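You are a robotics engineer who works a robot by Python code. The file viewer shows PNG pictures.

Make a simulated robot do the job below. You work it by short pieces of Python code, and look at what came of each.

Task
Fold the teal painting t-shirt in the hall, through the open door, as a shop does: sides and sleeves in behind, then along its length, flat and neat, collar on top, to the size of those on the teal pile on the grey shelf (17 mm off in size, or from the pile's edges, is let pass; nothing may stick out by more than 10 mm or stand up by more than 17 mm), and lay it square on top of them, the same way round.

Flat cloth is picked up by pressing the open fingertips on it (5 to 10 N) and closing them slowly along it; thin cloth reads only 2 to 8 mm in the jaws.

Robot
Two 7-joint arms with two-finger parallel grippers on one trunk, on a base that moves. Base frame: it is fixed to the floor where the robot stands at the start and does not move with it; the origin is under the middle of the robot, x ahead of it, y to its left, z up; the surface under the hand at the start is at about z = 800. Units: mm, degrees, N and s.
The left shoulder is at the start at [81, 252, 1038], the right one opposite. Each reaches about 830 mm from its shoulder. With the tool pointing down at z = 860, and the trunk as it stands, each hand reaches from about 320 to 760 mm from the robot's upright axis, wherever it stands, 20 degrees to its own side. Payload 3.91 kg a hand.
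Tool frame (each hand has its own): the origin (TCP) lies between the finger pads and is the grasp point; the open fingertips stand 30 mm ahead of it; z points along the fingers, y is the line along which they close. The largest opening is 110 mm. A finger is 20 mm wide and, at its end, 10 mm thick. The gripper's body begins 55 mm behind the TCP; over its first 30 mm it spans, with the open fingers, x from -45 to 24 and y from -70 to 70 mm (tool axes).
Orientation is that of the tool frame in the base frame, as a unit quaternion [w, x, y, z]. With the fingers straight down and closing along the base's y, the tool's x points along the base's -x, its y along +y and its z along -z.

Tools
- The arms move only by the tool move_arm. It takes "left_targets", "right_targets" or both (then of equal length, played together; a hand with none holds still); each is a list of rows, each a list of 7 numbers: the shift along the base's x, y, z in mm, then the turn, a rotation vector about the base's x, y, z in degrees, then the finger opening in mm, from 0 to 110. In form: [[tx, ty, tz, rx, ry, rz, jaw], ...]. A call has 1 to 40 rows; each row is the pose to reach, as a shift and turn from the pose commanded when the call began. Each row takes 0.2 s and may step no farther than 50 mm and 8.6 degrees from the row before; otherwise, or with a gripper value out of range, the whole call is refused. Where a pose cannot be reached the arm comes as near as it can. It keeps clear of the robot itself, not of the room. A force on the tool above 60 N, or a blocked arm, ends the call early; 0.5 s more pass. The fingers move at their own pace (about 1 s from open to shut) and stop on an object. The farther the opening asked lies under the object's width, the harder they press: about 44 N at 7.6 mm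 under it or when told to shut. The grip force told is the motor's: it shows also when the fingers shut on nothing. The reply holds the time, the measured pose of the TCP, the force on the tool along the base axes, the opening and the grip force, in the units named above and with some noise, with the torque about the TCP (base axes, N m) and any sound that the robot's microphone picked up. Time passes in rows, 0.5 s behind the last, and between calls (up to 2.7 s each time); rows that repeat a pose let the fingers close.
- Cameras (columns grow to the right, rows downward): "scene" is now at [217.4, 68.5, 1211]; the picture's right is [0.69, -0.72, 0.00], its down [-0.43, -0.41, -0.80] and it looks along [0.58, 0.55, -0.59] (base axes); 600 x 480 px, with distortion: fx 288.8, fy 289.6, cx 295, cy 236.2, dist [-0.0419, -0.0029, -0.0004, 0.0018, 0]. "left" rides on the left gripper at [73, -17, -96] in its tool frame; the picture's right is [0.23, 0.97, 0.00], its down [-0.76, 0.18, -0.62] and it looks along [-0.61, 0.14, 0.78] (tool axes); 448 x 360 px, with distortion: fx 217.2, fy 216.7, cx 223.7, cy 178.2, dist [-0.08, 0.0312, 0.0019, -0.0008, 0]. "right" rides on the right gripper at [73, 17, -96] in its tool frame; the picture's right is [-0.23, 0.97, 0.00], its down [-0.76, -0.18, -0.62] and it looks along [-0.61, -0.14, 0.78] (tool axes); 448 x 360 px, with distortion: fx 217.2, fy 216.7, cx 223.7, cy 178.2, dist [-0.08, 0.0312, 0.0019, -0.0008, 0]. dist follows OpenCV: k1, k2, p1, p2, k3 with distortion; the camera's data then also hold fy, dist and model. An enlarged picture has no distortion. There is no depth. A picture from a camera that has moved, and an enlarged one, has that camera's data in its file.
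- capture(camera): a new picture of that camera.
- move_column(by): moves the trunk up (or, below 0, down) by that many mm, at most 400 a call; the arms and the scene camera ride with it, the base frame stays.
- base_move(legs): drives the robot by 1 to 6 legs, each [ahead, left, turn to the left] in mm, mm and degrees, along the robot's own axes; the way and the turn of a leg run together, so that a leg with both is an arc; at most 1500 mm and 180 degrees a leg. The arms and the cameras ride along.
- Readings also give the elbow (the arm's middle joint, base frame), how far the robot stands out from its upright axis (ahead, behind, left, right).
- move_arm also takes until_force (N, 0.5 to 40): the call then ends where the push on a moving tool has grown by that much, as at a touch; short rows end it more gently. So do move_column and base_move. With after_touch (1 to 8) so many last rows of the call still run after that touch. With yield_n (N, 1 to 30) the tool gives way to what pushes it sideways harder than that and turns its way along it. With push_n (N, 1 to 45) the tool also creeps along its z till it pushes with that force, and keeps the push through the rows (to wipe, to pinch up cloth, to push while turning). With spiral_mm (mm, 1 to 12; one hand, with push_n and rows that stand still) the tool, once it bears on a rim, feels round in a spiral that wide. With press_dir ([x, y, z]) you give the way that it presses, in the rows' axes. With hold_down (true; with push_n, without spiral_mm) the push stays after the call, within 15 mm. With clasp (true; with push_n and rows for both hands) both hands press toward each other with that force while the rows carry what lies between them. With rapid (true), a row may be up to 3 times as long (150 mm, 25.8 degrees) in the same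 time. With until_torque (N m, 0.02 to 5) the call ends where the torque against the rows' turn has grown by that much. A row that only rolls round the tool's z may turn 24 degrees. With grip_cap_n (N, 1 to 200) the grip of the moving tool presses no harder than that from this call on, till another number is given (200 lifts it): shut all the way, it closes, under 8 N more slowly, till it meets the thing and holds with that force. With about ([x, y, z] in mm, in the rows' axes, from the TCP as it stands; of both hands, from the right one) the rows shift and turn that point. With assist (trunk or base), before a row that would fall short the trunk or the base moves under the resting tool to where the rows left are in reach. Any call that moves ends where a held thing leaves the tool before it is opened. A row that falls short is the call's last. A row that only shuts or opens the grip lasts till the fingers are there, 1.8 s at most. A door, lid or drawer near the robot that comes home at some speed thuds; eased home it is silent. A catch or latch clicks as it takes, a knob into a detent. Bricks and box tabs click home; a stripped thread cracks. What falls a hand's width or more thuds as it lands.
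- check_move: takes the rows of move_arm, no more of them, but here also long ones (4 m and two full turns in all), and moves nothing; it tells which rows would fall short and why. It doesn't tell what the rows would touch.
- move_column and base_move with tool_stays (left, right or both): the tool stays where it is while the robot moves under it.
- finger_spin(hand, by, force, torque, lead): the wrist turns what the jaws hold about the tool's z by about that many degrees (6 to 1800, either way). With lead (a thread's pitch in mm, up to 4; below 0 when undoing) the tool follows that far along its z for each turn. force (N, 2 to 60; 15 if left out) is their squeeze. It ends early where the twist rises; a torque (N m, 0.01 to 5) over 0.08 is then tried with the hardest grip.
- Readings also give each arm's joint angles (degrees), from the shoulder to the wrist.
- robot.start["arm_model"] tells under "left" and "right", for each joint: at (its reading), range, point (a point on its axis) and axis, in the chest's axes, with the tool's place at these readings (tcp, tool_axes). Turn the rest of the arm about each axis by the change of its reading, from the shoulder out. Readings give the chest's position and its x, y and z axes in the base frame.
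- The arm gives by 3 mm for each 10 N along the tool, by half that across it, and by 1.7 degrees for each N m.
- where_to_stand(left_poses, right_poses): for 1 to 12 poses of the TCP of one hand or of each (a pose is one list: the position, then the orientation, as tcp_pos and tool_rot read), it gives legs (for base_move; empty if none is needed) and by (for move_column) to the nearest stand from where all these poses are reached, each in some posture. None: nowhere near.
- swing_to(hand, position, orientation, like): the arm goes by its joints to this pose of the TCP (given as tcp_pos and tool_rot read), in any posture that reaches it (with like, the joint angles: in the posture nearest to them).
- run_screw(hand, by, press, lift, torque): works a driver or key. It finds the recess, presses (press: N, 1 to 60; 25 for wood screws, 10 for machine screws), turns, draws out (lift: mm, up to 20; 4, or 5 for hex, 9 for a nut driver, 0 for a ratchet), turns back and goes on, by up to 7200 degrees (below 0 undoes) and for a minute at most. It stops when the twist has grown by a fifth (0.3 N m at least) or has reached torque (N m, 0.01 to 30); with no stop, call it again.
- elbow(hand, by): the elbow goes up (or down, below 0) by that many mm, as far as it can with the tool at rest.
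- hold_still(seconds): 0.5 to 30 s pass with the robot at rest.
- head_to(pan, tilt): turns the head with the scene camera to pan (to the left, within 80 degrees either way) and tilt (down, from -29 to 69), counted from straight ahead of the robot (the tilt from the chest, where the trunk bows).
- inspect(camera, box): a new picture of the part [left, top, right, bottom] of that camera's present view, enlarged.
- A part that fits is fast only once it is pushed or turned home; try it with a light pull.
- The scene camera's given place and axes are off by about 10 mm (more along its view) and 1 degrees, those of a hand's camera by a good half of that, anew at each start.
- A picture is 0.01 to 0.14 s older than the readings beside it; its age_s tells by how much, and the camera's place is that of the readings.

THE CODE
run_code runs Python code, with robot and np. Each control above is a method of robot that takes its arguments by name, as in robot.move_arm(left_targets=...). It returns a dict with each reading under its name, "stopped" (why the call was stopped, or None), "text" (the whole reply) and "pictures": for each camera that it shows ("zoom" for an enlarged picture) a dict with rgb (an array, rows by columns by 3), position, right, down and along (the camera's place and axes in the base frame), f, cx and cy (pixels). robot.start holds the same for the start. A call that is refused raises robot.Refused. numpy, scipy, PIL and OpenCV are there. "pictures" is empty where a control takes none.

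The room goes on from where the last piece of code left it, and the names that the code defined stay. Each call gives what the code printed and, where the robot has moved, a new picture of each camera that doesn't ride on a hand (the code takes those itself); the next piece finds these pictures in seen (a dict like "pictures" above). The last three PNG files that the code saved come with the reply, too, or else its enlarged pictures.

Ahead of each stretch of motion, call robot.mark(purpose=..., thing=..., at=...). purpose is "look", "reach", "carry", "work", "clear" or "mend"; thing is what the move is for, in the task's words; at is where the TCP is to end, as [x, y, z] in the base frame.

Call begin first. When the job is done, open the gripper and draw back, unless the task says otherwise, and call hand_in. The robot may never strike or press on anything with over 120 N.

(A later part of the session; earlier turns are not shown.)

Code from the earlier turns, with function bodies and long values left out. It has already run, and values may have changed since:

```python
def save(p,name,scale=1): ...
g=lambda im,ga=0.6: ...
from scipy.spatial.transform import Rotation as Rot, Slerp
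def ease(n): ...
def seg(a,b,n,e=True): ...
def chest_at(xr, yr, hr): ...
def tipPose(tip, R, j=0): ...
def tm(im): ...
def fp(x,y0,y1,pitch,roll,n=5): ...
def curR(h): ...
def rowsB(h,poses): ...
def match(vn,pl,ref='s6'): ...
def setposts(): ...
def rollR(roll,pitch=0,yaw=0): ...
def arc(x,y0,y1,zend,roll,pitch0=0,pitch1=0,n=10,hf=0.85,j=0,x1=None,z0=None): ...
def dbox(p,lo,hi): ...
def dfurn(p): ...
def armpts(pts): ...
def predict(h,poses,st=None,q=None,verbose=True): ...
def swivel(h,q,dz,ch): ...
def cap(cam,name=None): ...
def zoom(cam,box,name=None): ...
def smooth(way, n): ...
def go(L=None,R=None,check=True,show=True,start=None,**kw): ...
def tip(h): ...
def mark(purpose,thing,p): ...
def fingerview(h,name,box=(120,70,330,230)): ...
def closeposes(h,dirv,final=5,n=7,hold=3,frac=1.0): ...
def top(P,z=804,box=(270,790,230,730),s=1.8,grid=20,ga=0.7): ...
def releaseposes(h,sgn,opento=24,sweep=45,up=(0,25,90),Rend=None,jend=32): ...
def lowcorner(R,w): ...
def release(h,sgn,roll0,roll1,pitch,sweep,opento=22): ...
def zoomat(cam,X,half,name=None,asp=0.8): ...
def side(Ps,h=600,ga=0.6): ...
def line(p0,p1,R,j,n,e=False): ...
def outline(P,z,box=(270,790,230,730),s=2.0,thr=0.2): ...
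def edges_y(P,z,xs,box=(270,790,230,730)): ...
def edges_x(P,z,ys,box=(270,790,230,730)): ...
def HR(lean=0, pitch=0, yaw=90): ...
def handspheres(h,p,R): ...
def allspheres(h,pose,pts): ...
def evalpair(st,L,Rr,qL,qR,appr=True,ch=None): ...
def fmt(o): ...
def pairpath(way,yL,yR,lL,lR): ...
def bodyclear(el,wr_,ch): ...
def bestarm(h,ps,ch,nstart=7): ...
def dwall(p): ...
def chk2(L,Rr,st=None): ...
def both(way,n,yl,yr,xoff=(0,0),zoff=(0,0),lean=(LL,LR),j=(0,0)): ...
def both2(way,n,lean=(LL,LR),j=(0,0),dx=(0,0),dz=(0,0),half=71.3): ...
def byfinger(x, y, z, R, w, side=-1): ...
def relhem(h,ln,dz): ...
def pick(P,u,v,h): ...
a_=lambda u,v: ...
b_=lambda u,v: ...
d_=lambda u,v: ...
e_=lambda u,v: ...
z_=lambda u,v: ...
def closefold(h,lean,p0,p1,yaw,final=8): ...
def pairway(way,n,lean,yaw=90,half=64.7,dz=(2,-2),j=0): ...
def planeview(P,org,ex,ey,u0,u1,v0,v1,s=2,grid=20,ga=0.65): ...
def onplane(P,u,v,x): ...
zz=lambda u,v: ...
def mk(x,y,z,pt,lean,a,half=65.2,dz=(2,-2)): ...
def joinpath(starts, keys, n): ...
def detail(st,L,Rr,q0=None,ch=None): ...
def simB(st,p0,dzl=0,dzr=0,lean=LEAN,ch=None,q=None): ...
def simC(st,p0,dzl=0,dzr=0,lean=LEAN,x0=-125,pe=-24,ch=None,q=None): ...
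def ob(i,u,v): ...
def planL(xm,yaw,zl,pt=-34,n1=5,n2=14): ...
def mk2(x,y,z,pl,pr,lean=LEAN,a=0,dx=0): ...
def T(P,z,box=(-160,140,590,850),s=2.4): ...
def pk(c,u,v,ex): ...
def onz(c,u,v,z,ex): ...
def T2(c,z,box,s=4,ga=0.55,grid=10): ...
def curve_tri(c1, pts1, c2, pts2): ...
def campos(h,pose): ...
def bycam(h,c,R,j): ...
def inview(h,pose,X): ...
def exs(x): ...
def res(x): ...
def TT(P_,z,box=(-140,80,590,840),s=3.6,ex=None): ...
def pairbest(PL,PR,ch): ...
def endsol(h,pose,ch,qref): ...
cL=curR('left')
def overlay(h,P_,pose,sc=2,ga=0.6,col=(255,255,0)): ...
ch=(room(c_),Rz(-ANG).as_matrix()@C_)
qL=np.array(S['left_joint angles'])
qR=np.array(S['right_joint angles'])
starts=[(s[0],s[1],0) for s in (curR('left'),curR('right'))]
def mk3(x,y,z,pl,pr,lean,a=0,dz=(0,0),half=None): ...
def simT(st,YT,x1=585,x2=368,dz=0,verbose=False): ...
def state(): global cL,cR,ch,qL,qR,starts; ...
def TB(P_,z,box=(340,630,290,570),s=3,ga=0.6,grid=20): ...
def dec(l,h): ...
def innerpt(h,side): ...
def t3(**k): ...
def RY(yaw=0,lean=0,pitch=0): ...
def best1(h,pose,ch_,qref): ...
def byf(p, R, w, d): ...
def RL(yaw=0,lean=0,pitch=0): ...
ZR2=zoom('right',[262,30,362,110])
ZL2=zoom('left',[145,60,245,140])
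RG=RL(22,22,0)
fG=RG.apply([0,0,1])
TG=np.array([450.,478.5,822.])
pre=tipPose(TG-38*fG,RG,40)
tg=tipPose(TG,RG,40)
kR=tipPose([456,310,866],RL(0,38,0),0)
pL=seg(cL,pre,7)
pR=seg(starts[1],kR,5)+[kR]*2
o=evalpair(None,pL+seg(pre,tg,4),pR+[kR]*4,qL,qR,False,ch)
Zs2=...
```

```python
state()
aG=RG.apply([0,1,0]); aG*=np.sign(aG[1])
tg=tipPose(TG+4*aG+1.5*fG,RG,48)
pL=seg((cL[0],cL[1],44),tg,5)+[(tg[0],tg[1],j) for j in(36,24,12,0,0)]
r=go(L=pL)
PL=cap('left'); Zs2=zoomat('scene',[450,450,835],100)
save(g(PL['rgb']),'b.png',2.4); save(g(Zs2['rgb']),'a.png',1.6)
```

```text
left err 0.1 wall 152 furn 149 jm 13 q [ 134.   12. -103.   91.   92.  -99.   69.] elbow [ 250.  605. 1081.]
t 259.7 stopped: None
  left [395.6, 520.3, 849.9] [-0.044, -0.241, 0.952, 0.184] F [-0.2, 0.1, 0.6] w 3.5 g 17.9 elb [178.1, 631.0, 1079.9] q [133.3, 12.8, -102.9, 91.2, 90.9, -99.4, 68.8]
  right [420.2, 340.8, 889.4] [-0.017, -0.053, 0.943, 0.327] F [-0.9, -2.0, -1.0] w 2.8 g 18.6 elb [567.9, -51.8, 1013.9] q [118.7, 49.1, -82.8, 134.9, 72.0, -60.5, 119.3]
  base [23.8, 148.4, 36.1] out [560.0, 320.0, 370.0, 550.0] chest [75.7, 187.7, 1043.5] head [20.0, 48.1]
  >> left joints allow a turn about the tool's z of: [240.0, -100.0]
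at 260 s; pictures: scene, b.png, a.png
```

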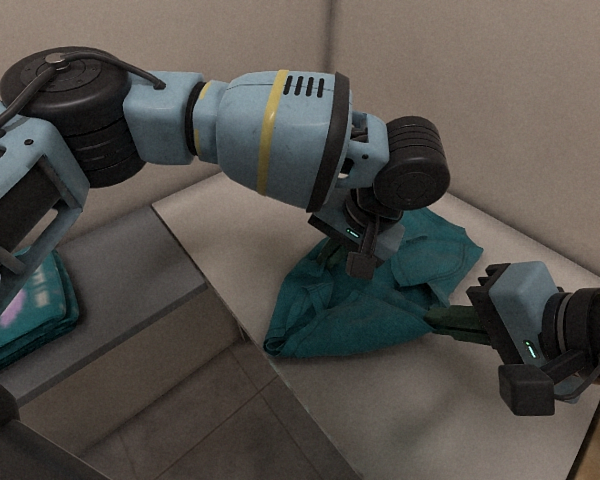

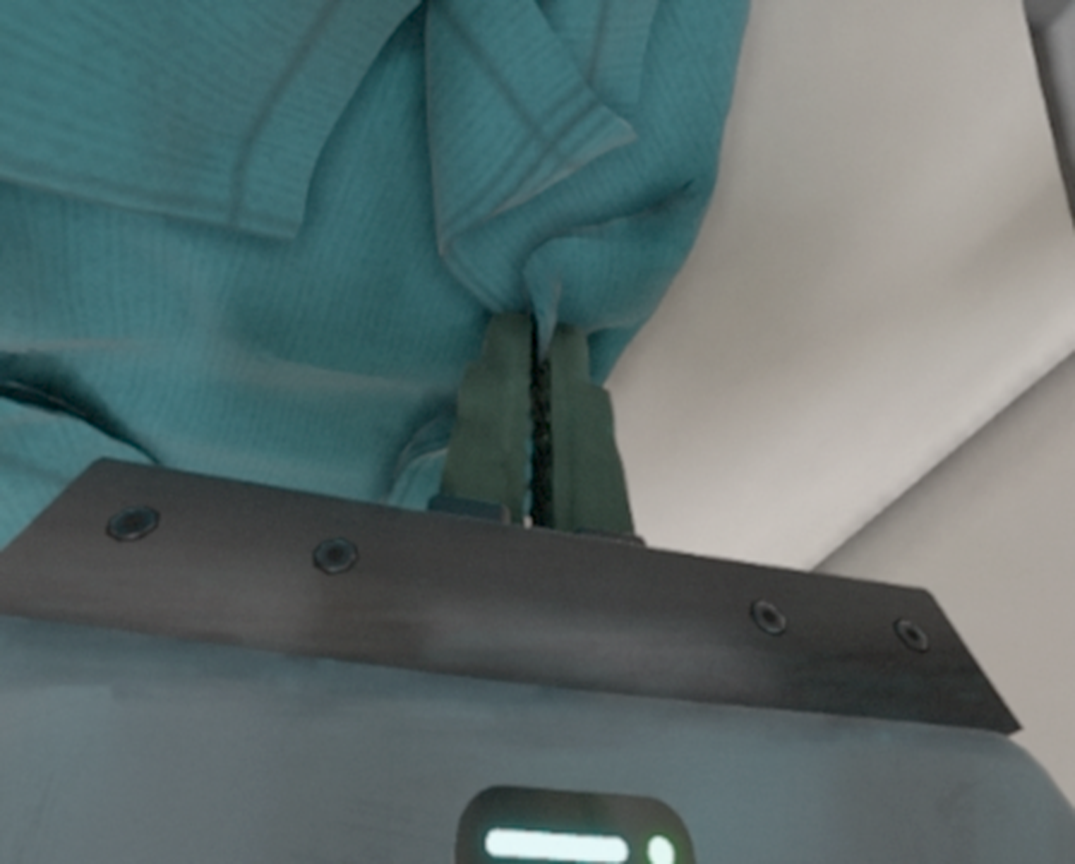

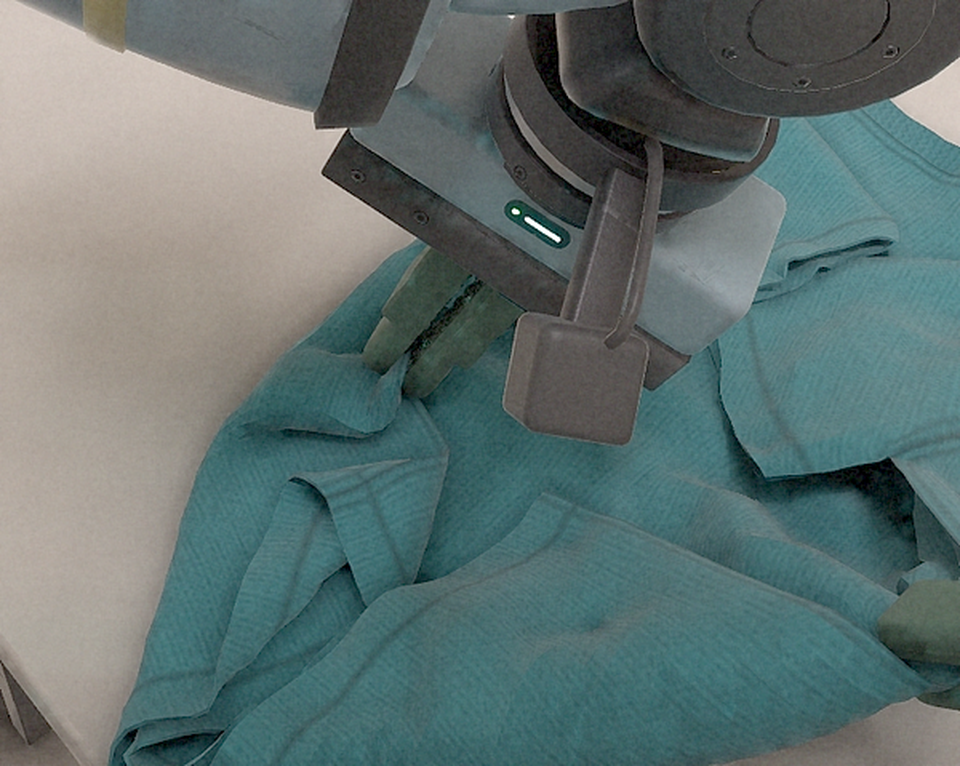

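```python
state()
yc=432
wl=[starts[0],tipPose([450,497,872],RL(15,8,0),0),tipPose([478,552,935],RL(3,-18,8),0),tipPose([545,yc+137,1005],RL(0,-27,18),0),tipPose([608,yc+137,1050],RL(0,-27,25),0)]
wr=[starts[1],tipPose([458,308,886],RL(0,36,0),0),tipPose([486,300,938],RL(0,33,3),0),tipPose([550,yc-137,1010],RL(0,30,5),0),tipPose([610,yc-137,1058],RL(0,30,8),0)]
def timed(way,ts,n):
    from scipy.interpolate import PchipInterpolator
    f=PchipInterpolator(ts,np.array([w[0]+w[1].apply([0,0,30]) for w in way])); sl=Slerp(ts,Rot.concatenate([w[1] for w in way])); J=[w[2] for w in way]
    return [tipPose(f(min(t,1.)),sl(min(t,1.)),float(np.interp(t,ts,J))) for t in ease(n)]
ts=[0,.2,.48,.76,1]
pL=timed(wl,ts,20); pR=timed(wr,ts,20)
o=evalpair(None,pL,pR,qL,qR,False,ch); print(fmt(o))
print([round(float(np.linalg.norm((a[0]+a[1].apply([0,0,30]))-(b[0]+b[1].apply([0,0,30]))))) for a,b in zip(pL,pR)])
print(chk2(pL,pR))
```

```text
l err 0 jm 16 wall 66 furn 146 body 176 | r err 0 jm 9 wall 138 furn 128 body 115 | pair 57
[178, 179, 181, 184, 189, 198, 213, 230, 245, 254, 262, 268, 272, 274, 274, 274, 274, 274, 274, 274]
every row is in reach
at 260 s; pictures: scene
```

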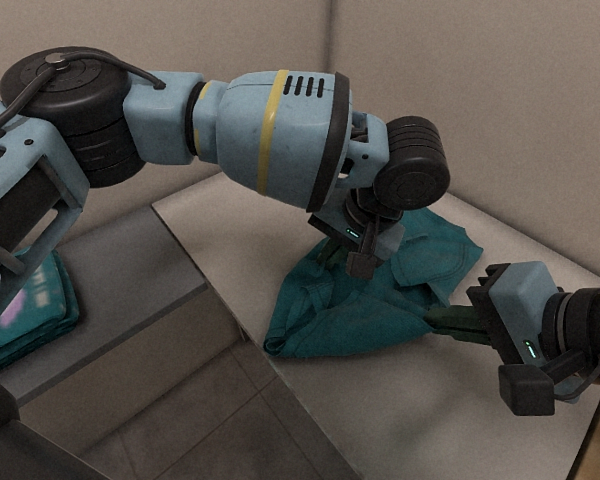

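```python
mark('mend','t-shirt, lifted by its side seams to let it fall open',pL[-1][0])
r=go(L=pL,R=pR)
PL=cap('left'); PR=cap('right'); Z=zoomat('scene',[600,432,930],170)
save(g(Z['rgb']),'a.png',1.8); save(side([PL,PR],h=640),'b.png')
```

```text
left err 0.0 wall 66 furn 146 jm 16 q [138.  12. -75.  33. 112. -90.  -8.] elbow [ 245.  598. 1120.]
  right err 0.2 wall 138 furn 128 jm 9 q [140.  44. -74.  99. 100. -84.  87.] elbow [ 555.  -91. 1111.]
t 264.4 stopped: None
  left [527.6, 646.6, 1073.8] [0.22, -0.004, 0.951, -0.215] F [-0.6, -1.1, -0.7] w 3.5 g 18.2 elb [177.8, 619.1, 1120.0] q [137.8, 11.2, -73.9, 31.8, 111.4, -90.9, -8.6]
  right [570.2, 347.4, 1083.3] [0.052, -0.071, 0.962, 0.26] F [-1.1, -1.1, -1.5] w 2.8 g 19.1 elb [562.0, -26.1, 1108.9] q [139.1, 43.3, -72.8, 98.6, 99.3, -84.9, 87.0]
  base [23.8, 148.4, 36.1] out [750.0, 320.0, 360.0, 540.0] chest [75.6, 187.8, 1043.9] head [20.0, 48.1]
  >> left joints allow a turn about the tool's z of: [160.0, -180.0]
  >> right joints allow a turn about the tool's z of: [80.0, -260.0]
at 265 s; pictures: scene, a.png, b.png
```

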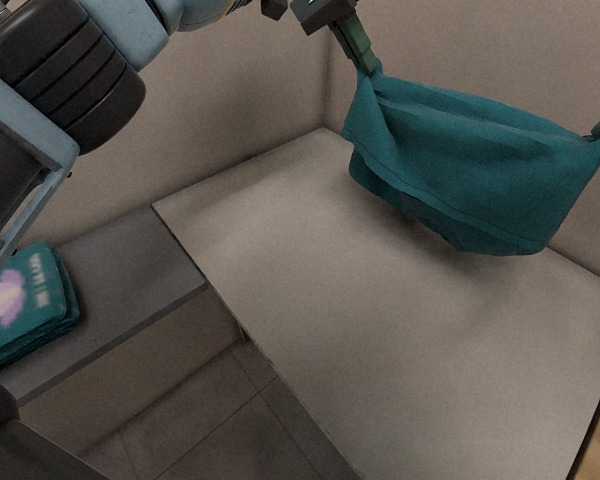

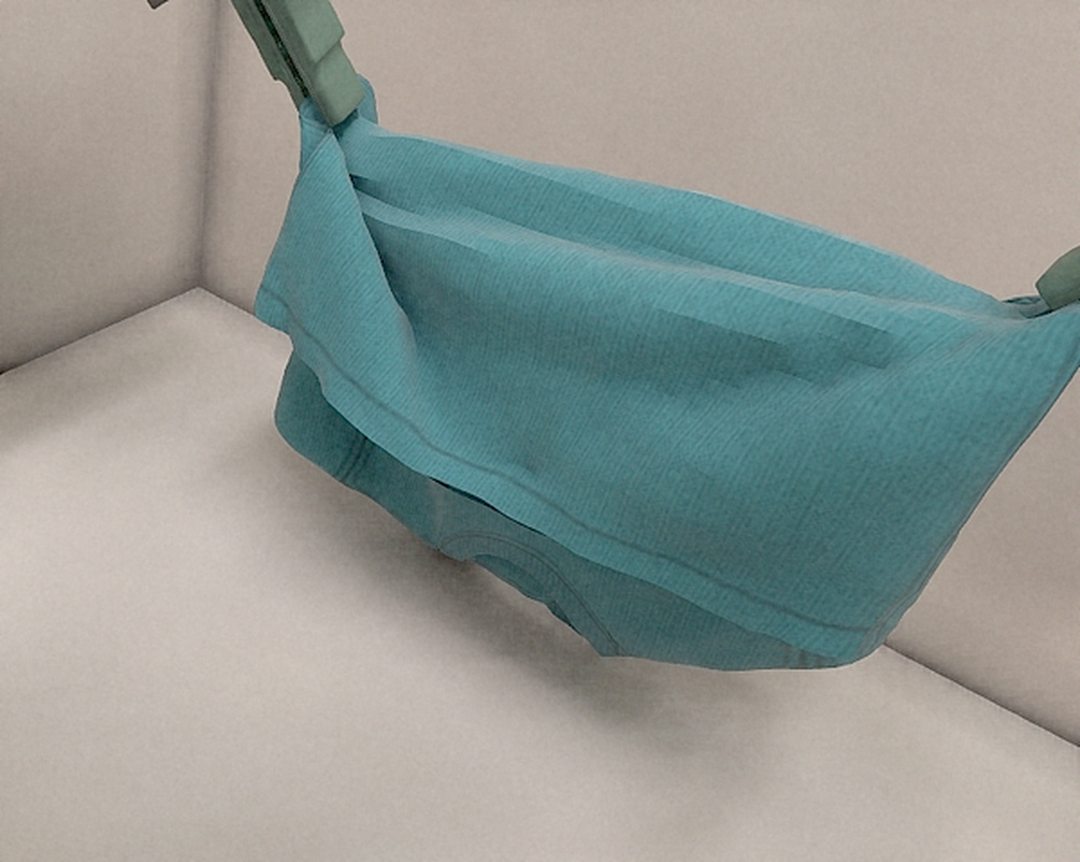

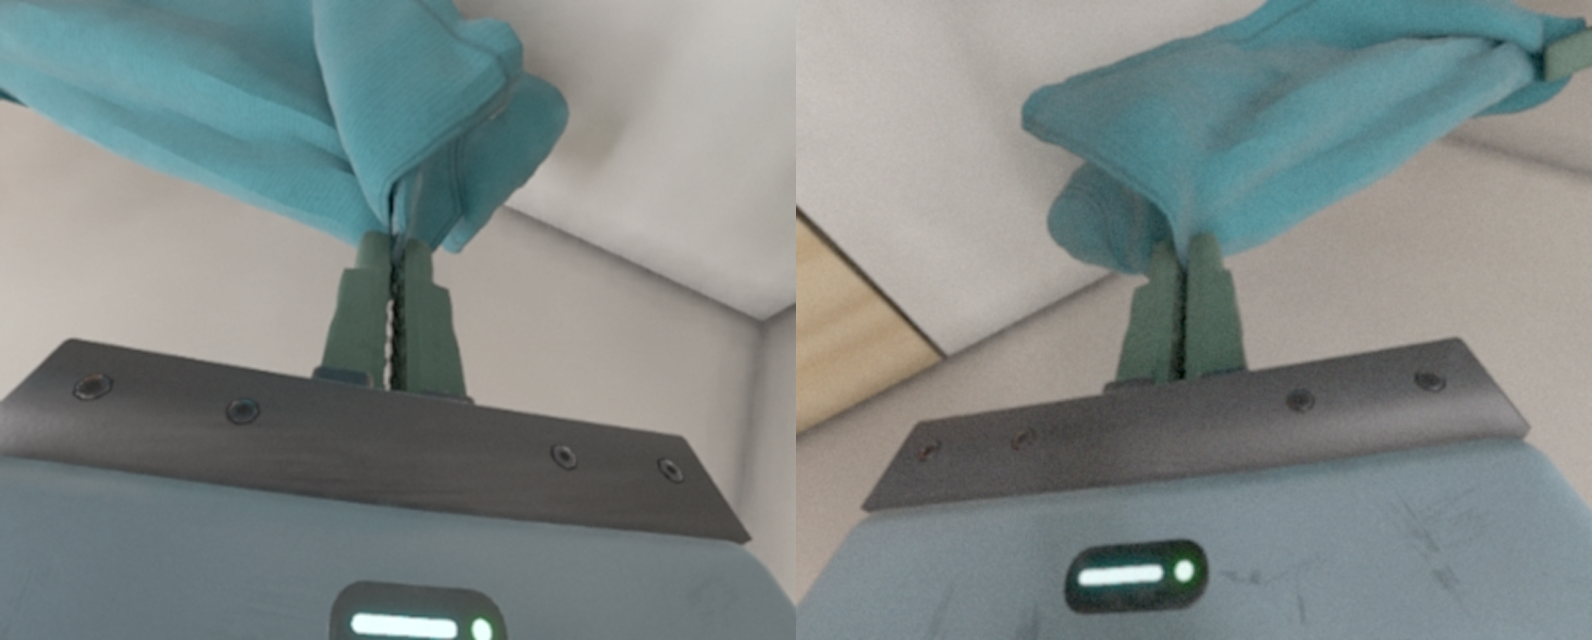

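```python
ZL=zoom('left',[170,0,370,160]); ZR=zoom('right',[90,20,290,180])
save(g(ZL['rgb']),'a.png',2.4); save(g(ZR['rgb']),'b.png',2.4)
PZ={'s':(Z,862)}
for nm,uv in[('collar tip far',(440,550)),('collar tip near',(605,655)),('shoulder far',(345,480))]:
    print(nm,[np.round(onz('s',*uv,z,{})) for z in(799,815,830)])
print(tip('left'),tip('right'))
```

```text
collar tip far [array([655., 469., 799.]), array([638., 462., 815.]), array([622., 455., 830.])]
collar tip near [array([654., 353., 799.]), array([637., 350., 815.]), array([621., 348., 830.])]
shoulder far [array([664., 556., 799.]), array([646., 546., 815.]), array([630., 536., 830.])]
[ 608.6  569.1 1049.5] [ 609.5  295.5 1057.5]
at 268 s; pictures: a.png, b.png
```

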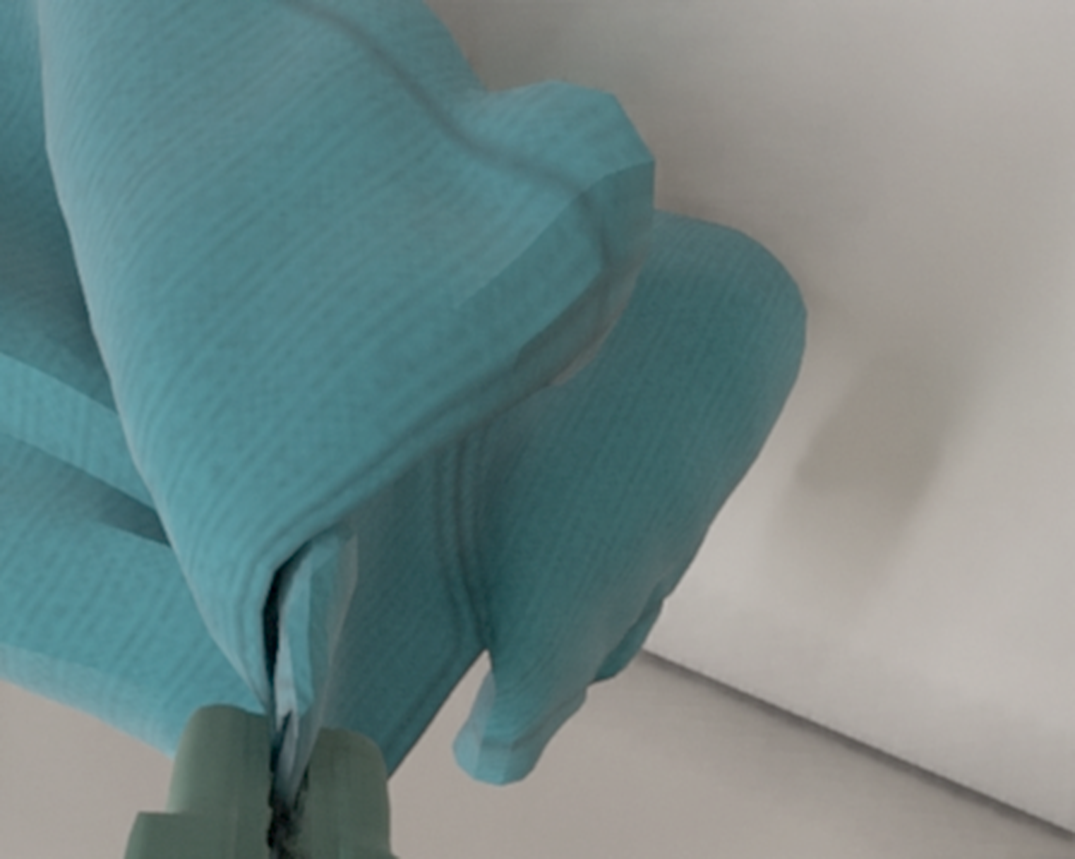

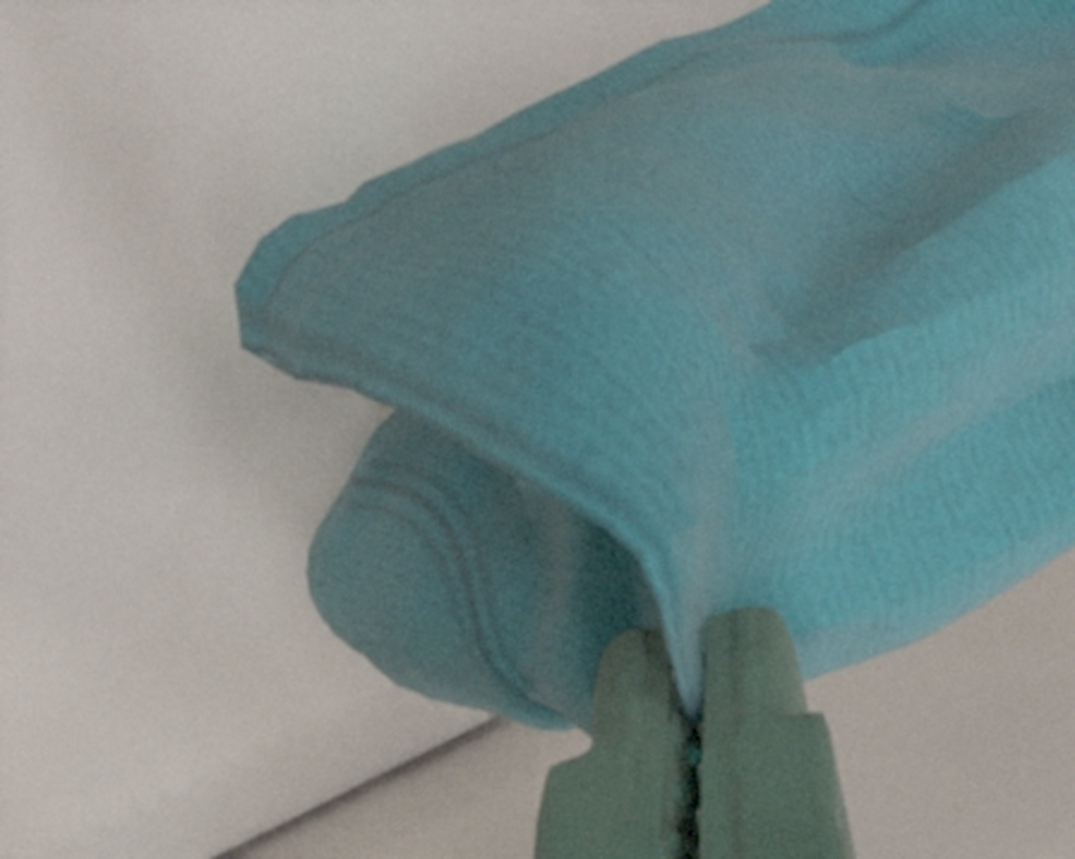

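```python
state()
for st in[None,(40,145,18),(40,145,10)]:
  ch_=ch if st is None else chest_at(*st)
  for x in(680,705):
    for yc in(415,):
      for pt,ln in[(25,-27),(45,-20),(60,-12)]:
        a=tipPose([x,yc+137,1070],RL(0,ln,pt),0); b=tipPose([x,yc-137,1078],RL(0,30,25),0)
        o=evalpair(None,seg(starts[0],a,8),seg(starts[1],b,8),qL,qR,st is not None,ch_); print(st,x,yc,pt,ln,fmt(o),np.round(o['left']['q']))
```

```text
None 680 415 25 -27 l err 44 jm 3 wall 97 furn 196 body 138 | r err 0 jm 29 wall 95 furn 196 body 231 | pair 245 [140.  -1. -74.  13. 111. -89. -15.]
None 680 415 45 -20 l err 0 jm 26 wall 101 furn 183 body 176 | r err 0 jm 29 wall 95 furn 196 body 231 | pair 234 [136.  12. -74.  42. 105. -67.  -8.]
None 680 415 60 -12 l err 0 jm 28 wall 104 furn 161 body 181 | r err 0 jm 29 wall 95 furn 196 body 231 | pair 224 [132.  24. -78.  69.  88. -47.  11.]
None 705 415 25 -27 l err 65 jm 6 wall 72 furn 198 body 143 | r err 0 jm 30 wall 70 furn 196 body 232 | pair 245 [140.  -1. -75.  16. 111. -87. -13.]
None 705 415 45 -20 l err 0 jm 18 wall 78 furn 191 body 155 | r err 0 jm 30 wall 70 furn 196 body 232 | pair 234 [138.   1. -73.  20. 107. -70. -19.]
None 705 415 60 -12 l err 0 jm 28 wall 82 furn 166 body 179 | r err 0 jm 30 wall 70 furn 196 body 232 | pair 224 [132.  19. -78.  60.  91. -46.   5.]
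(40, 145, 18) 680 415 25 -27 l err 1 jm 9 wall 87 furn 172 body 175 | r err 0 jm 30 wall 95 furn 206 body 208 | pair 245 [141.  10. -75.  11. 109. -94. -16.]
(40, 145, 18) 680 415 45 -20 l err 0 jm 29 wall 86 furn 167 body 236 | r err 0 jm 30 wall 95 furn 206 body 208 | pair 234 [133.  36. -73.  66. 100. -67.   5.]
(40, 145, 18) 680 415 60 -12 l err 0 jm 30 wall 67 furn 152 body 241 | r err 0 jm 30 wall 95 furn 206 body 208 | pair 224 [131.  44. -76.  85.  82. -49.  20.]
(40, 145, 18) 705 415 25 -27 l err 21 jm 5 wall 72 furn 172 body 170 | r err 0 jm 31 wall 70 furn 206 body 208 | pair 245 [140.  11. -75.  15. 109. -92. -14.]
(40, 145, 18) 705 415 45 -20 l err 0 jm 29 wall 78 furn 170 body 223 | r err 0 jm 31 wall 70 furn 206 body 208 | pair 234 [134.  31. -73.  57. 101. -67.   0.]
(40, 145, 18) 705 415 60 -12 l err 0 jm 30 wall 80 furn 156 body 240 | r err 0 jm 31 wall 70 furn 206 body 208 | pair 224 [131.  40. -77.  78.  83. -48.  17.]
(40, 145, 10) 680 415 25 -27 l err 0 jm 24 wall 73 furn 167 body 235 | r err 0 jm 30 wall 95 furn 208 body 178 | pair 245 [138.  35. -74.  46. 108. -91.   0.]
(40, 145, 10) 680 415 45 -20 l err 0 jm 29 wall 70 furn 164 body 272 | r err 0 jm 30 wall 95 furn 208 body 178 | pair 234 [133.  50. -73.  77.  98. -68.   9.]
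(40, 145, 10) 680 415 60 -12 l err 0 jm 30 wall 52 furn 149 body 272 | r err 0 jm 30 wall 95 furn 208 body 178 | pair 224 [130.  58. -75.  94.  80. -51.  24.]
(40, 145, 10) 705 415 25 -27 l err 0 jm 23 wall 72 furn 167 body 214 | r err 0 jm 31 wall 70 furn 208 body 179 | pair 245 [140.  27. -75.  29. 107. -92.  -7.]
(40, 145, 10) 705 415 45 -20 l err 0 jm 29 wall 71 furn 165 body 261 | r err 0 jm 31 wall 70 furn 208 body 179 | pair 234 [133.  46. -73.  70.  98. -67.   6.]
(40, 145, 10) 705 415 60 -12 l err 0 jm 30 wall 62 furn 154 body 276 | r err 0 jm 31 wall 70 furn 208 body 179 | pair 224 [130.  54. -75.  88.  80. -51.  21.]
at 268 s; pictures: none, as the robot has not moved
```

```python
PZ={'s':(Z,862),'l':(ZL,859),'r':(ZR,859),'L':(PL,640),'R':(PR,640)}
print('far hem corner',t3(s=(256,303),l=(655,165)))
print('near hem corner',t3(s=(888,637),r=(243,345)))
print('hem',curve_tri('s',[(330,400),(400,460),(500,505),(600,560),(700,610),(800,650)],'r',[(235,290),(290,218),(360,185),(450,140),(560,90),(660,45),(720,25),(770,0)]))
for uv in[(330,400),(430,477),(560,540),(700,610),(840,660)]:
    print(uv,[np.round(onz('s',*uv,z,{})) for z in(880,900,920)])
```

```text
far hem corner (array([567.5, 576. , 960.3]), array([0.9, 0.9]))
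near hem corner (array([582.5, 268.7, 947.2]), array([1.4, 1.4]))
hem [([560.2, 465.2, 915.6], 99.3), ([569.0, 447.3, 902.0], 53.0), ([563.9, 408.0, 923.5], 9.7), ([564.4, 362.5, 927.3], 0.0), ([568.0, 320.6, 927.4], 0.0), ([573.0, 285.1, 930.3], 0.0)]
(330, 400) [array([629., 559., 880.]), array([604., 542., 900.]), array([578., 525., 920.])]
(430, 477) [array([614., 472., 880.]), array([589., 461., 900.]), array([564., 449., 920.])]
(560, 540) [array([622., 396., 880.]), array([597., 390., 900.]), array([572., 383., 920.])]
(700, 610) [array([628., 325., 880.]), array([603., 323., 900.]), array([577., 321., 920.])]
(840, 660) [array([646., 269., 880.]), array([620., 271., 900.]), array([593., 272., 920.])]
at 268 s; pictures: none, as the robot has not moved
```

```python
state()
def pairpose(x,z,yc,pl,pr,ll=-27,lr=30,dx=0,dz=0,half=137):
    return tipPose([x-dx/2,yc+half,z+dz/2],RL(0,ll,pl),0),tipPose([x+dx/2,yc-half,z-dz/2],RL(0,lr,pr),0)
K=[pairpose(660,1072,432,38,18,-24,30,0,4),pairpose(702,1068,424,48,25,-20,30,0,12),pairpose(690,1030,422,46,22,-20,30,4,12),pairpose(640,1005,424,32,12,-24,30,8,10),pairpose(585,972,426,16,0,-27,30,12,8),pairpose(548,940,427,2,-8,-28,30,14,6)]
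ts=np.array([0,.16,.32,.46,.64,.83,1])
pL=timed([starts[0]]+[k[0] for k in K],ts,30); pR=timed([starts[1]]+[k[1] for k in K],ts,30)
o=evalpair(None,pL,pR,qL,qR,False,ch); print(fmt(o)); print(chk2(pL,pR))
```

```text
l err 0 jm 15 wall 82 furn 163 body 159 | r err 0 jm 30 wall 73 furn 160 body 208 | pair 233
every row is in reach
at 270 s; pictures: scene
```

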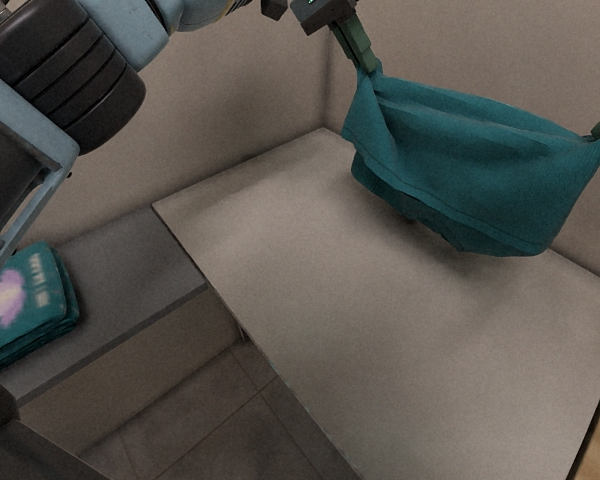

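```python
state()
K=[pairpose(665,1068,434,38,18,-24,30,0,4),pairpose(710,1062,426,50,25,-19,30,0,12)]
ts=np.array([0,.55,1])
pL=timed([starts[0]]+[k[0] for k in K],ts,10); pR=timed([starts[1]]+[k[1] for k in K],ts,10)
mark('mend','t-shirt, laid out flat again',pL[-1][0])
r=go(L=pL,R=pR)
PL=cap('left'); PR=cap('right'); Z=zoomat('scene',[690,432,930],140)
save(g(Z['rgb']),'a.png',1.8); save(side([PL,PR],h=640),'b.png')
```

```text
left err 0.2 wall 99 furn 189 jm 17 q [135.   7. -73.  32. 106. -63. -16.] elbow [ 262.  578. 1106.]
  right err 0.1 wall 94 furn 193 jm 30 q [138.  44. -76.  92.  85. -78.  72.] elbow [ 556.  -93. 1103.]
t 273.0 stopped: None
  left [618.7, 646.5, 1087.2] [0.426, 0.023, 0.896, -0.125] F [-0.4, -1.4, -0.4] w 3.5 g 17.9 elb [195.0, 605.0, 1104.0] q [134.8, 7.4, -71.0, 32.2, 104.1, -63.4, -16.1]
  right [663.6, 350.8, 1079.3] [0.196, -0.111, 0.937, 0.266] F [-1.1, -0.3, -2.1] w 2.8 g 18.8 elb [564.0, -30.9, 1102.9] q [138.5, 44.5, -76.5, 92.2, 85.1, -78.1, 72.3]
  base [23.8, 148.4, 36.1] out [810.0, 320.0, 340.0, 540.0] chest [76.0, 188.0, 1042.7] head [20.0, 48.1]
  >> left joints allow a turn about the tool's z of: [150.0, -190.0]
  >> right joints allow a turn about the tool's z of: [100.0, -240.0]
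at 273 s; pictures: scene, a.png, b.png
```

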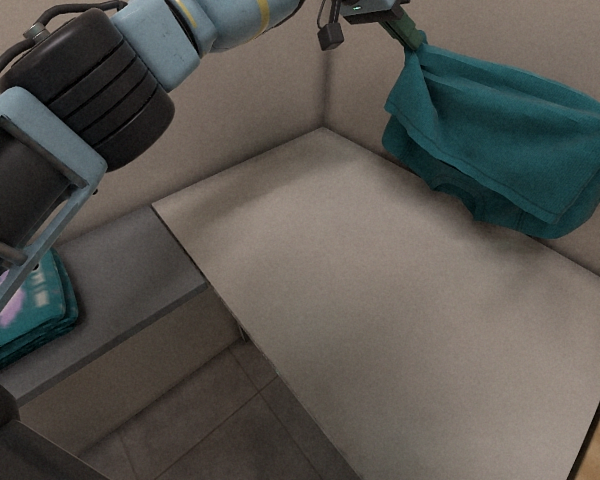

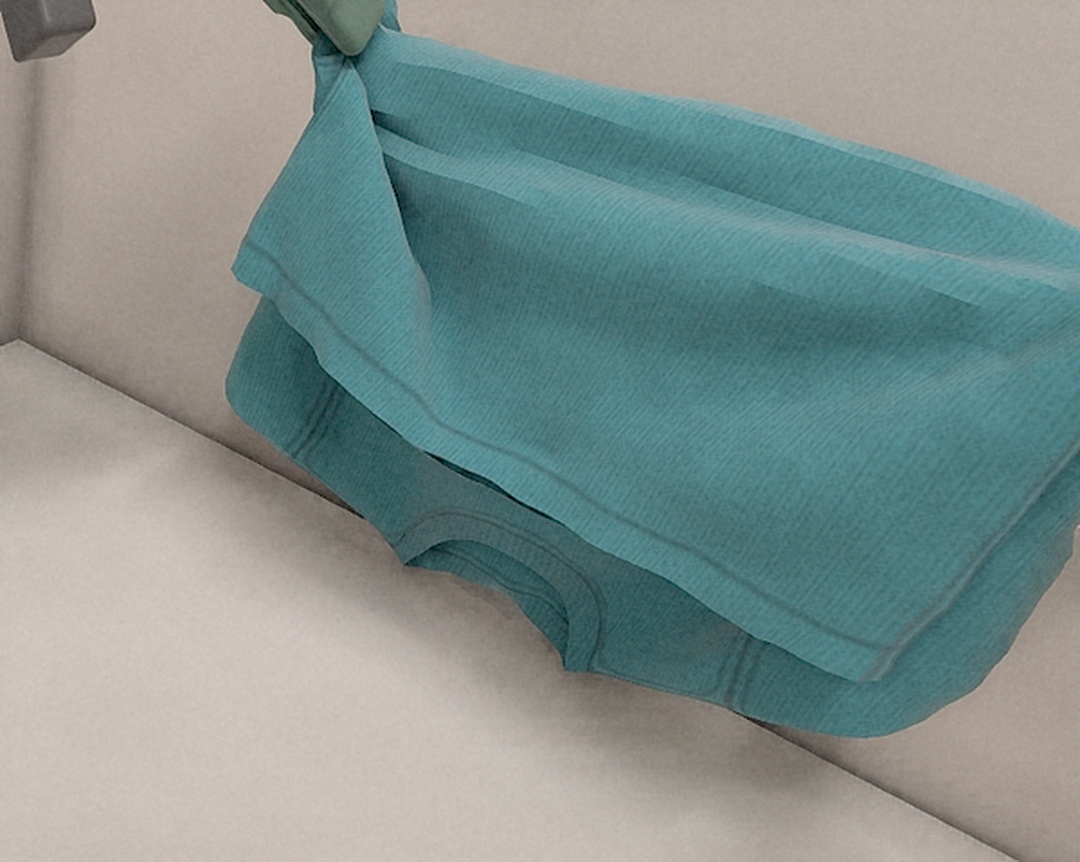

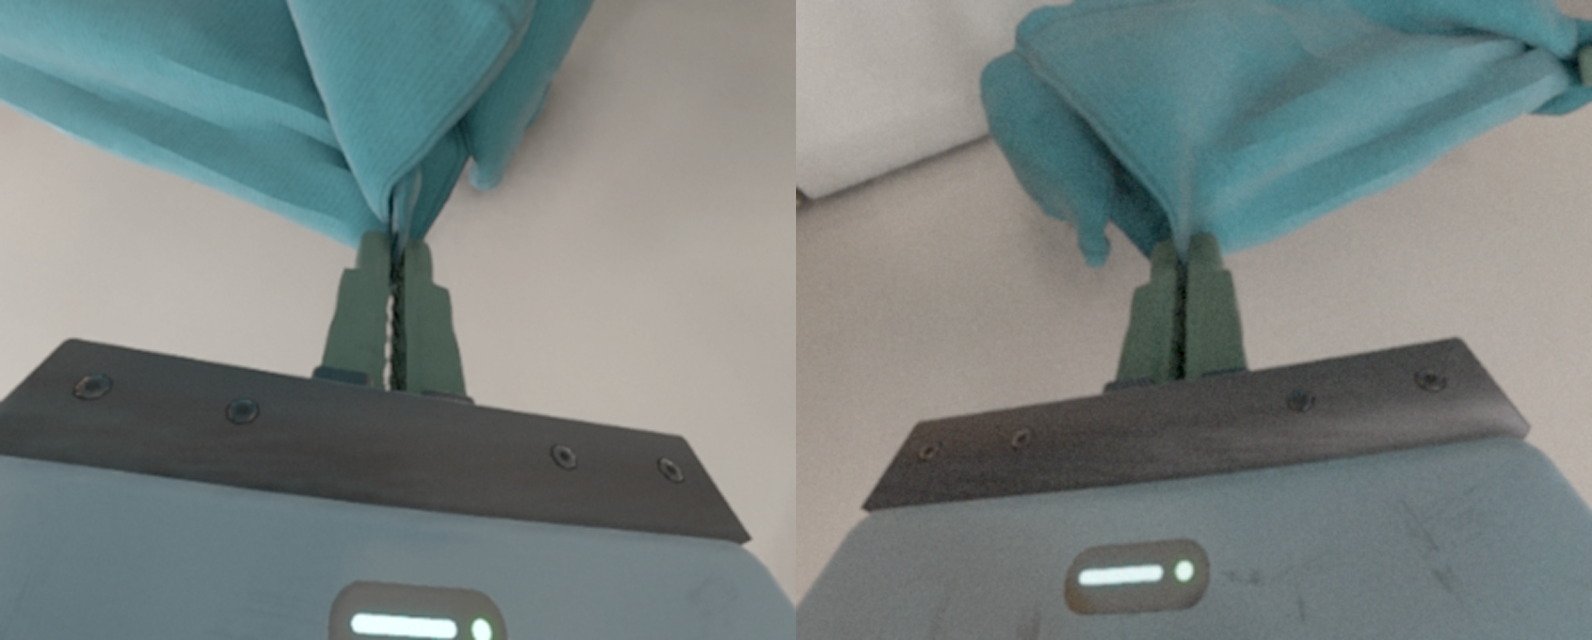

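```python
PZ={'s':(Z,862)}
for nm,uv in[('collar tip far',(405,565)),('collar tip near',(567,670))]:
    print(nm,[np.round(onz('s',*uv,z,{})) for z in(799,815,830)])
state()
K=[pairpose(690,1036,425,45,22,-21,30,3,12),pairpose(645,1003,425,32,12,-24,30,8,10),pairpose(590,970,426,16,0,-27,30,12,8),pairpose(550,938,427,2,-8,-28,30,14,6)]
ts=np.array([0,.17,.45,.76,1])
pL=timed([starts[0]]+[k[0] for k in K],ts,20); pR=timed([starts[1]]+[k[1] for k in K],ts,20)
r=go(L=pL,R=pR)
PL=cap('left'); PR=cap('right'); Z=zoomat('scene',[600,432,860],170)
save(g(Z['rgb']),'a.png',1.8); save(side([PL,PR],h=640),'b.png')
```

```text
collar tip far [array([764., 478., 799.]), array([742., 471., 815.]), array([721., 464., 830.])]
collar tip near [array([751., 372., 799.]), array([729., 369., 815.]), array([709., 366., 830.])]
  left err 0.3 wall 100 furn 161 jm 14 q [ 130.   16.  -79.   43.  113. -101.    3.] elbow [ 238.  622. 1070.]
  right err 0.2 wall 96 furn 159 jm 32 q [126.  49. -76. 110. 103. -74.  93.] elbow [ 559. -118. 1046.]
t 280.8 stopped: None
  left [472.9, 636.1, 966.9] [0.031, -0.054, 0.969, -0.24] F [-0.3, -1.0, 0.1] w 3.5 g 18.2 elb [163.9, 645.0, 1074.9] q [129.8, 16.4, -81.0, 43.2, 114.5, -99.6, 2.4]
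  right [526.3, 336.8, 961.4] [-0.082, -0.04, 0.963, 0.254] F [-0.8, -1.7, -0.5] w 2.8 g 19.5 elb [568.0, -52.9, 1046.1] q [124.2, 49.1, -75.1, 109.6, 102.4, -74.1, 92.4]
  base [23.8, 148.3, 36.1] out [750.0, 320.0, 390.0, 560.0] chest [75.4, 187.2, 1047.6] head [20.0, 48.1]
  >> left joints allow a turn about the tool's z of: [170.0, -170.0]
  >> right joints allow a turn about the tool's z of: [80.0, -260.0]
at 281 s; pictures: scene, a.png, b.png
```

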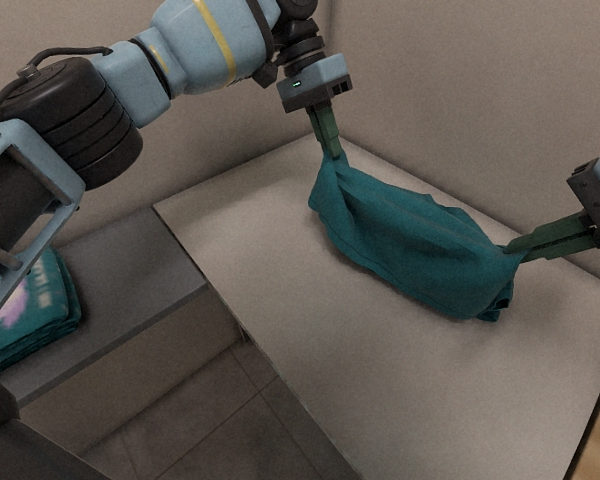

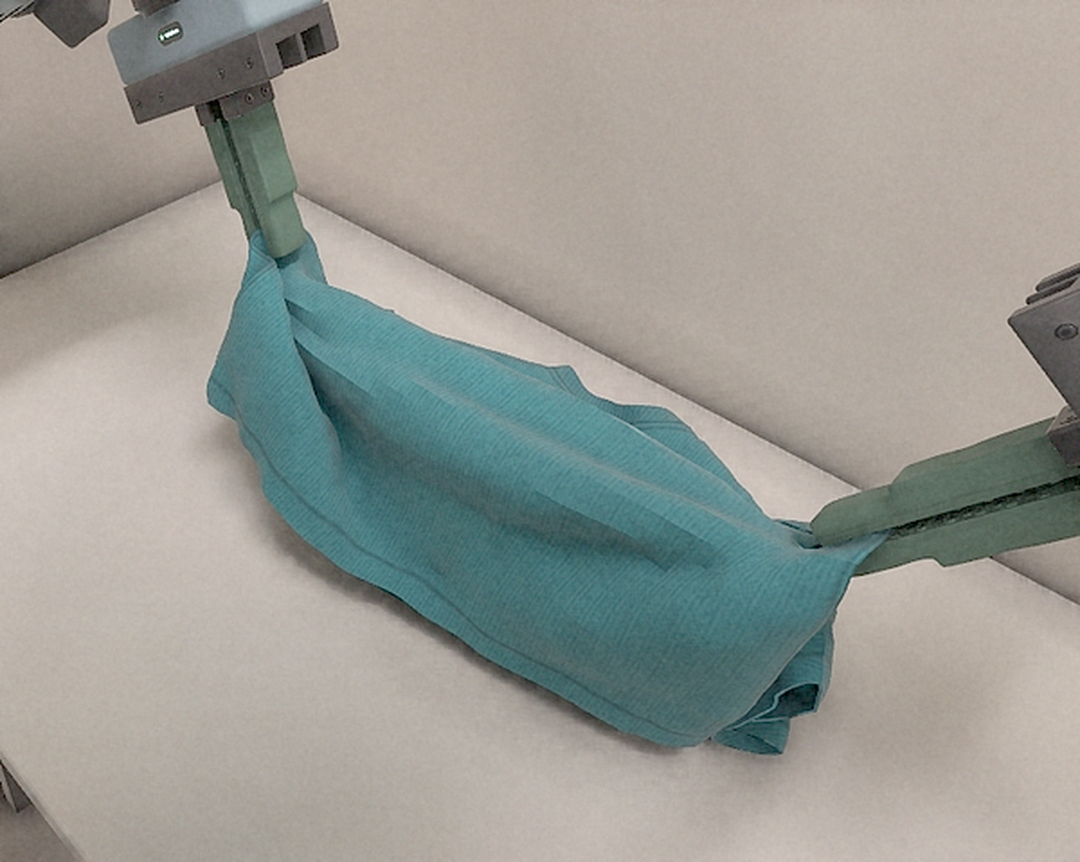

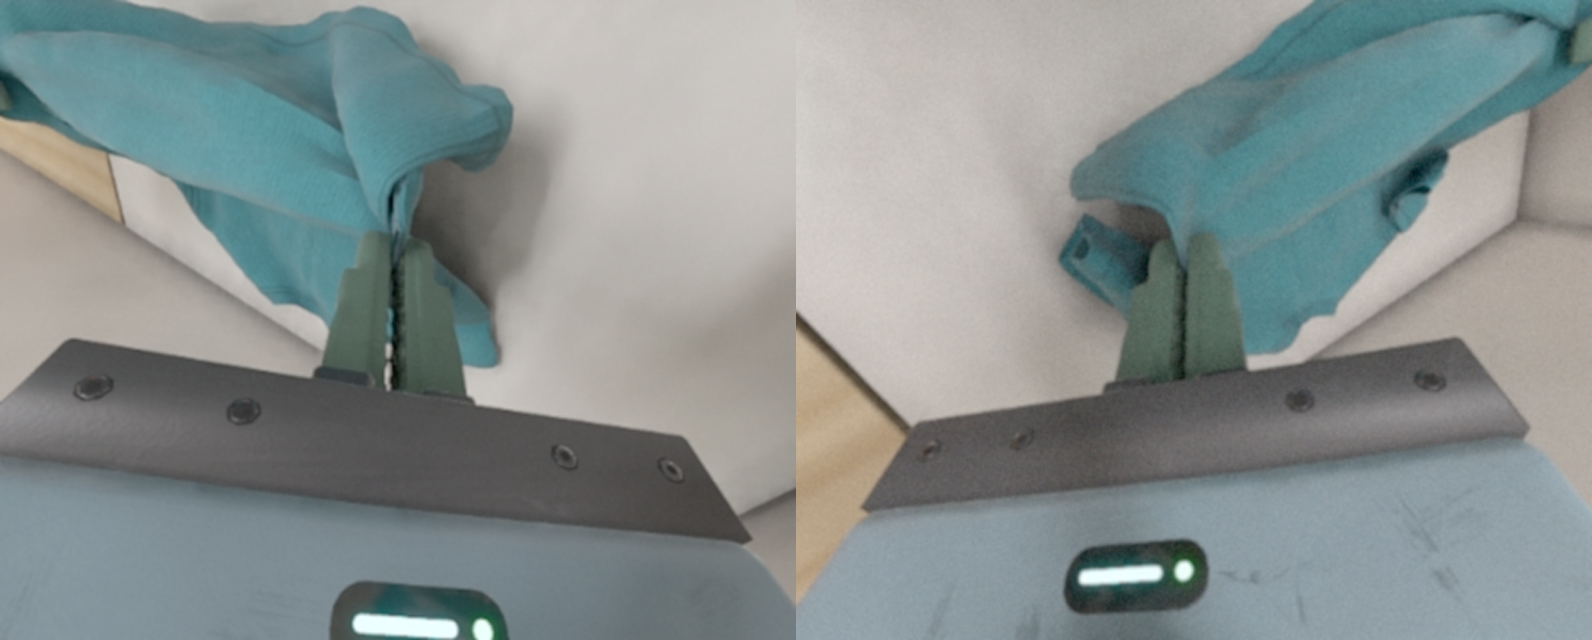

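```python
ZR=zoom('right',[280,50,400,146]); ZL=zoom('left',[190,30,340,220]); ZR1=zoom('right',[130,80,250,200])
save(side([ZR,ZR1],h=700),'a.png'); save(g(ZL['rgb']),'b.png',2.4)
PZ={'s':(Z,862),'L':(PL,640),'R':(PR,640)}
for nm,uv in[('collar tip far',(567,366)),('collar tip near',(668,408)),('cuff',(781,753))]:
    print(nm,[np.round(onz('s',*uv,z,{})) for z in(801,815)])
for uv in[(270,505),(350,575),(470,645),(600,712),(680,746)]:
    print(uv,[np.round(onz('s',*uv,z,{})) for z in(799,810,820)])
print('far hem corner',t3(s=(207,395),L=(480,168)))
print('near hem corner',t3(s=(725,725),R=(1075-796,197)))
print('near cuff tip',t3(s=(781,753),R=(1060-796,262)))
```

```text
collar tip far [array([751., 476., 801.]), array([733., 470., 815.])]
collar tip near [array([764., 408., 801.]), array([745., 404., 815.])]
cuff [array([575., 247., 801.]), array([563., 249., 815.])]
(270, 505) [array([502., 520., 799.]), array([494., 513., 810.]), array([488., 508., 820.])]
(350, 575) [array([499., 453., 799.]), array([492., 448., 810.]), array([485., 444., 820.])]
(470, 645) [array([513., 381., 799.]), array([505., 378., 810.]), array([498., 376., 820.])]
(600, 712) [array([530., 315., 799.]), array([522., 314., 810.]), array([514., 314., 820.])]
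(680, 746) [array([543., 280., 799.]), array([535., 280., 810.]), array([527., 281., 820.])]
far hem corner (array([511.6, 571.4, 855.2]), array([13.9, 13.9]))
near hem corner (array([532.9, 273.7, 843. ]), array([0.2, 0.2]))
near cuff tip (array([572.4, 249.8, 805.1]), array([2.2, 2.2]))
at 282 s; pictures: a.png, b.png
```

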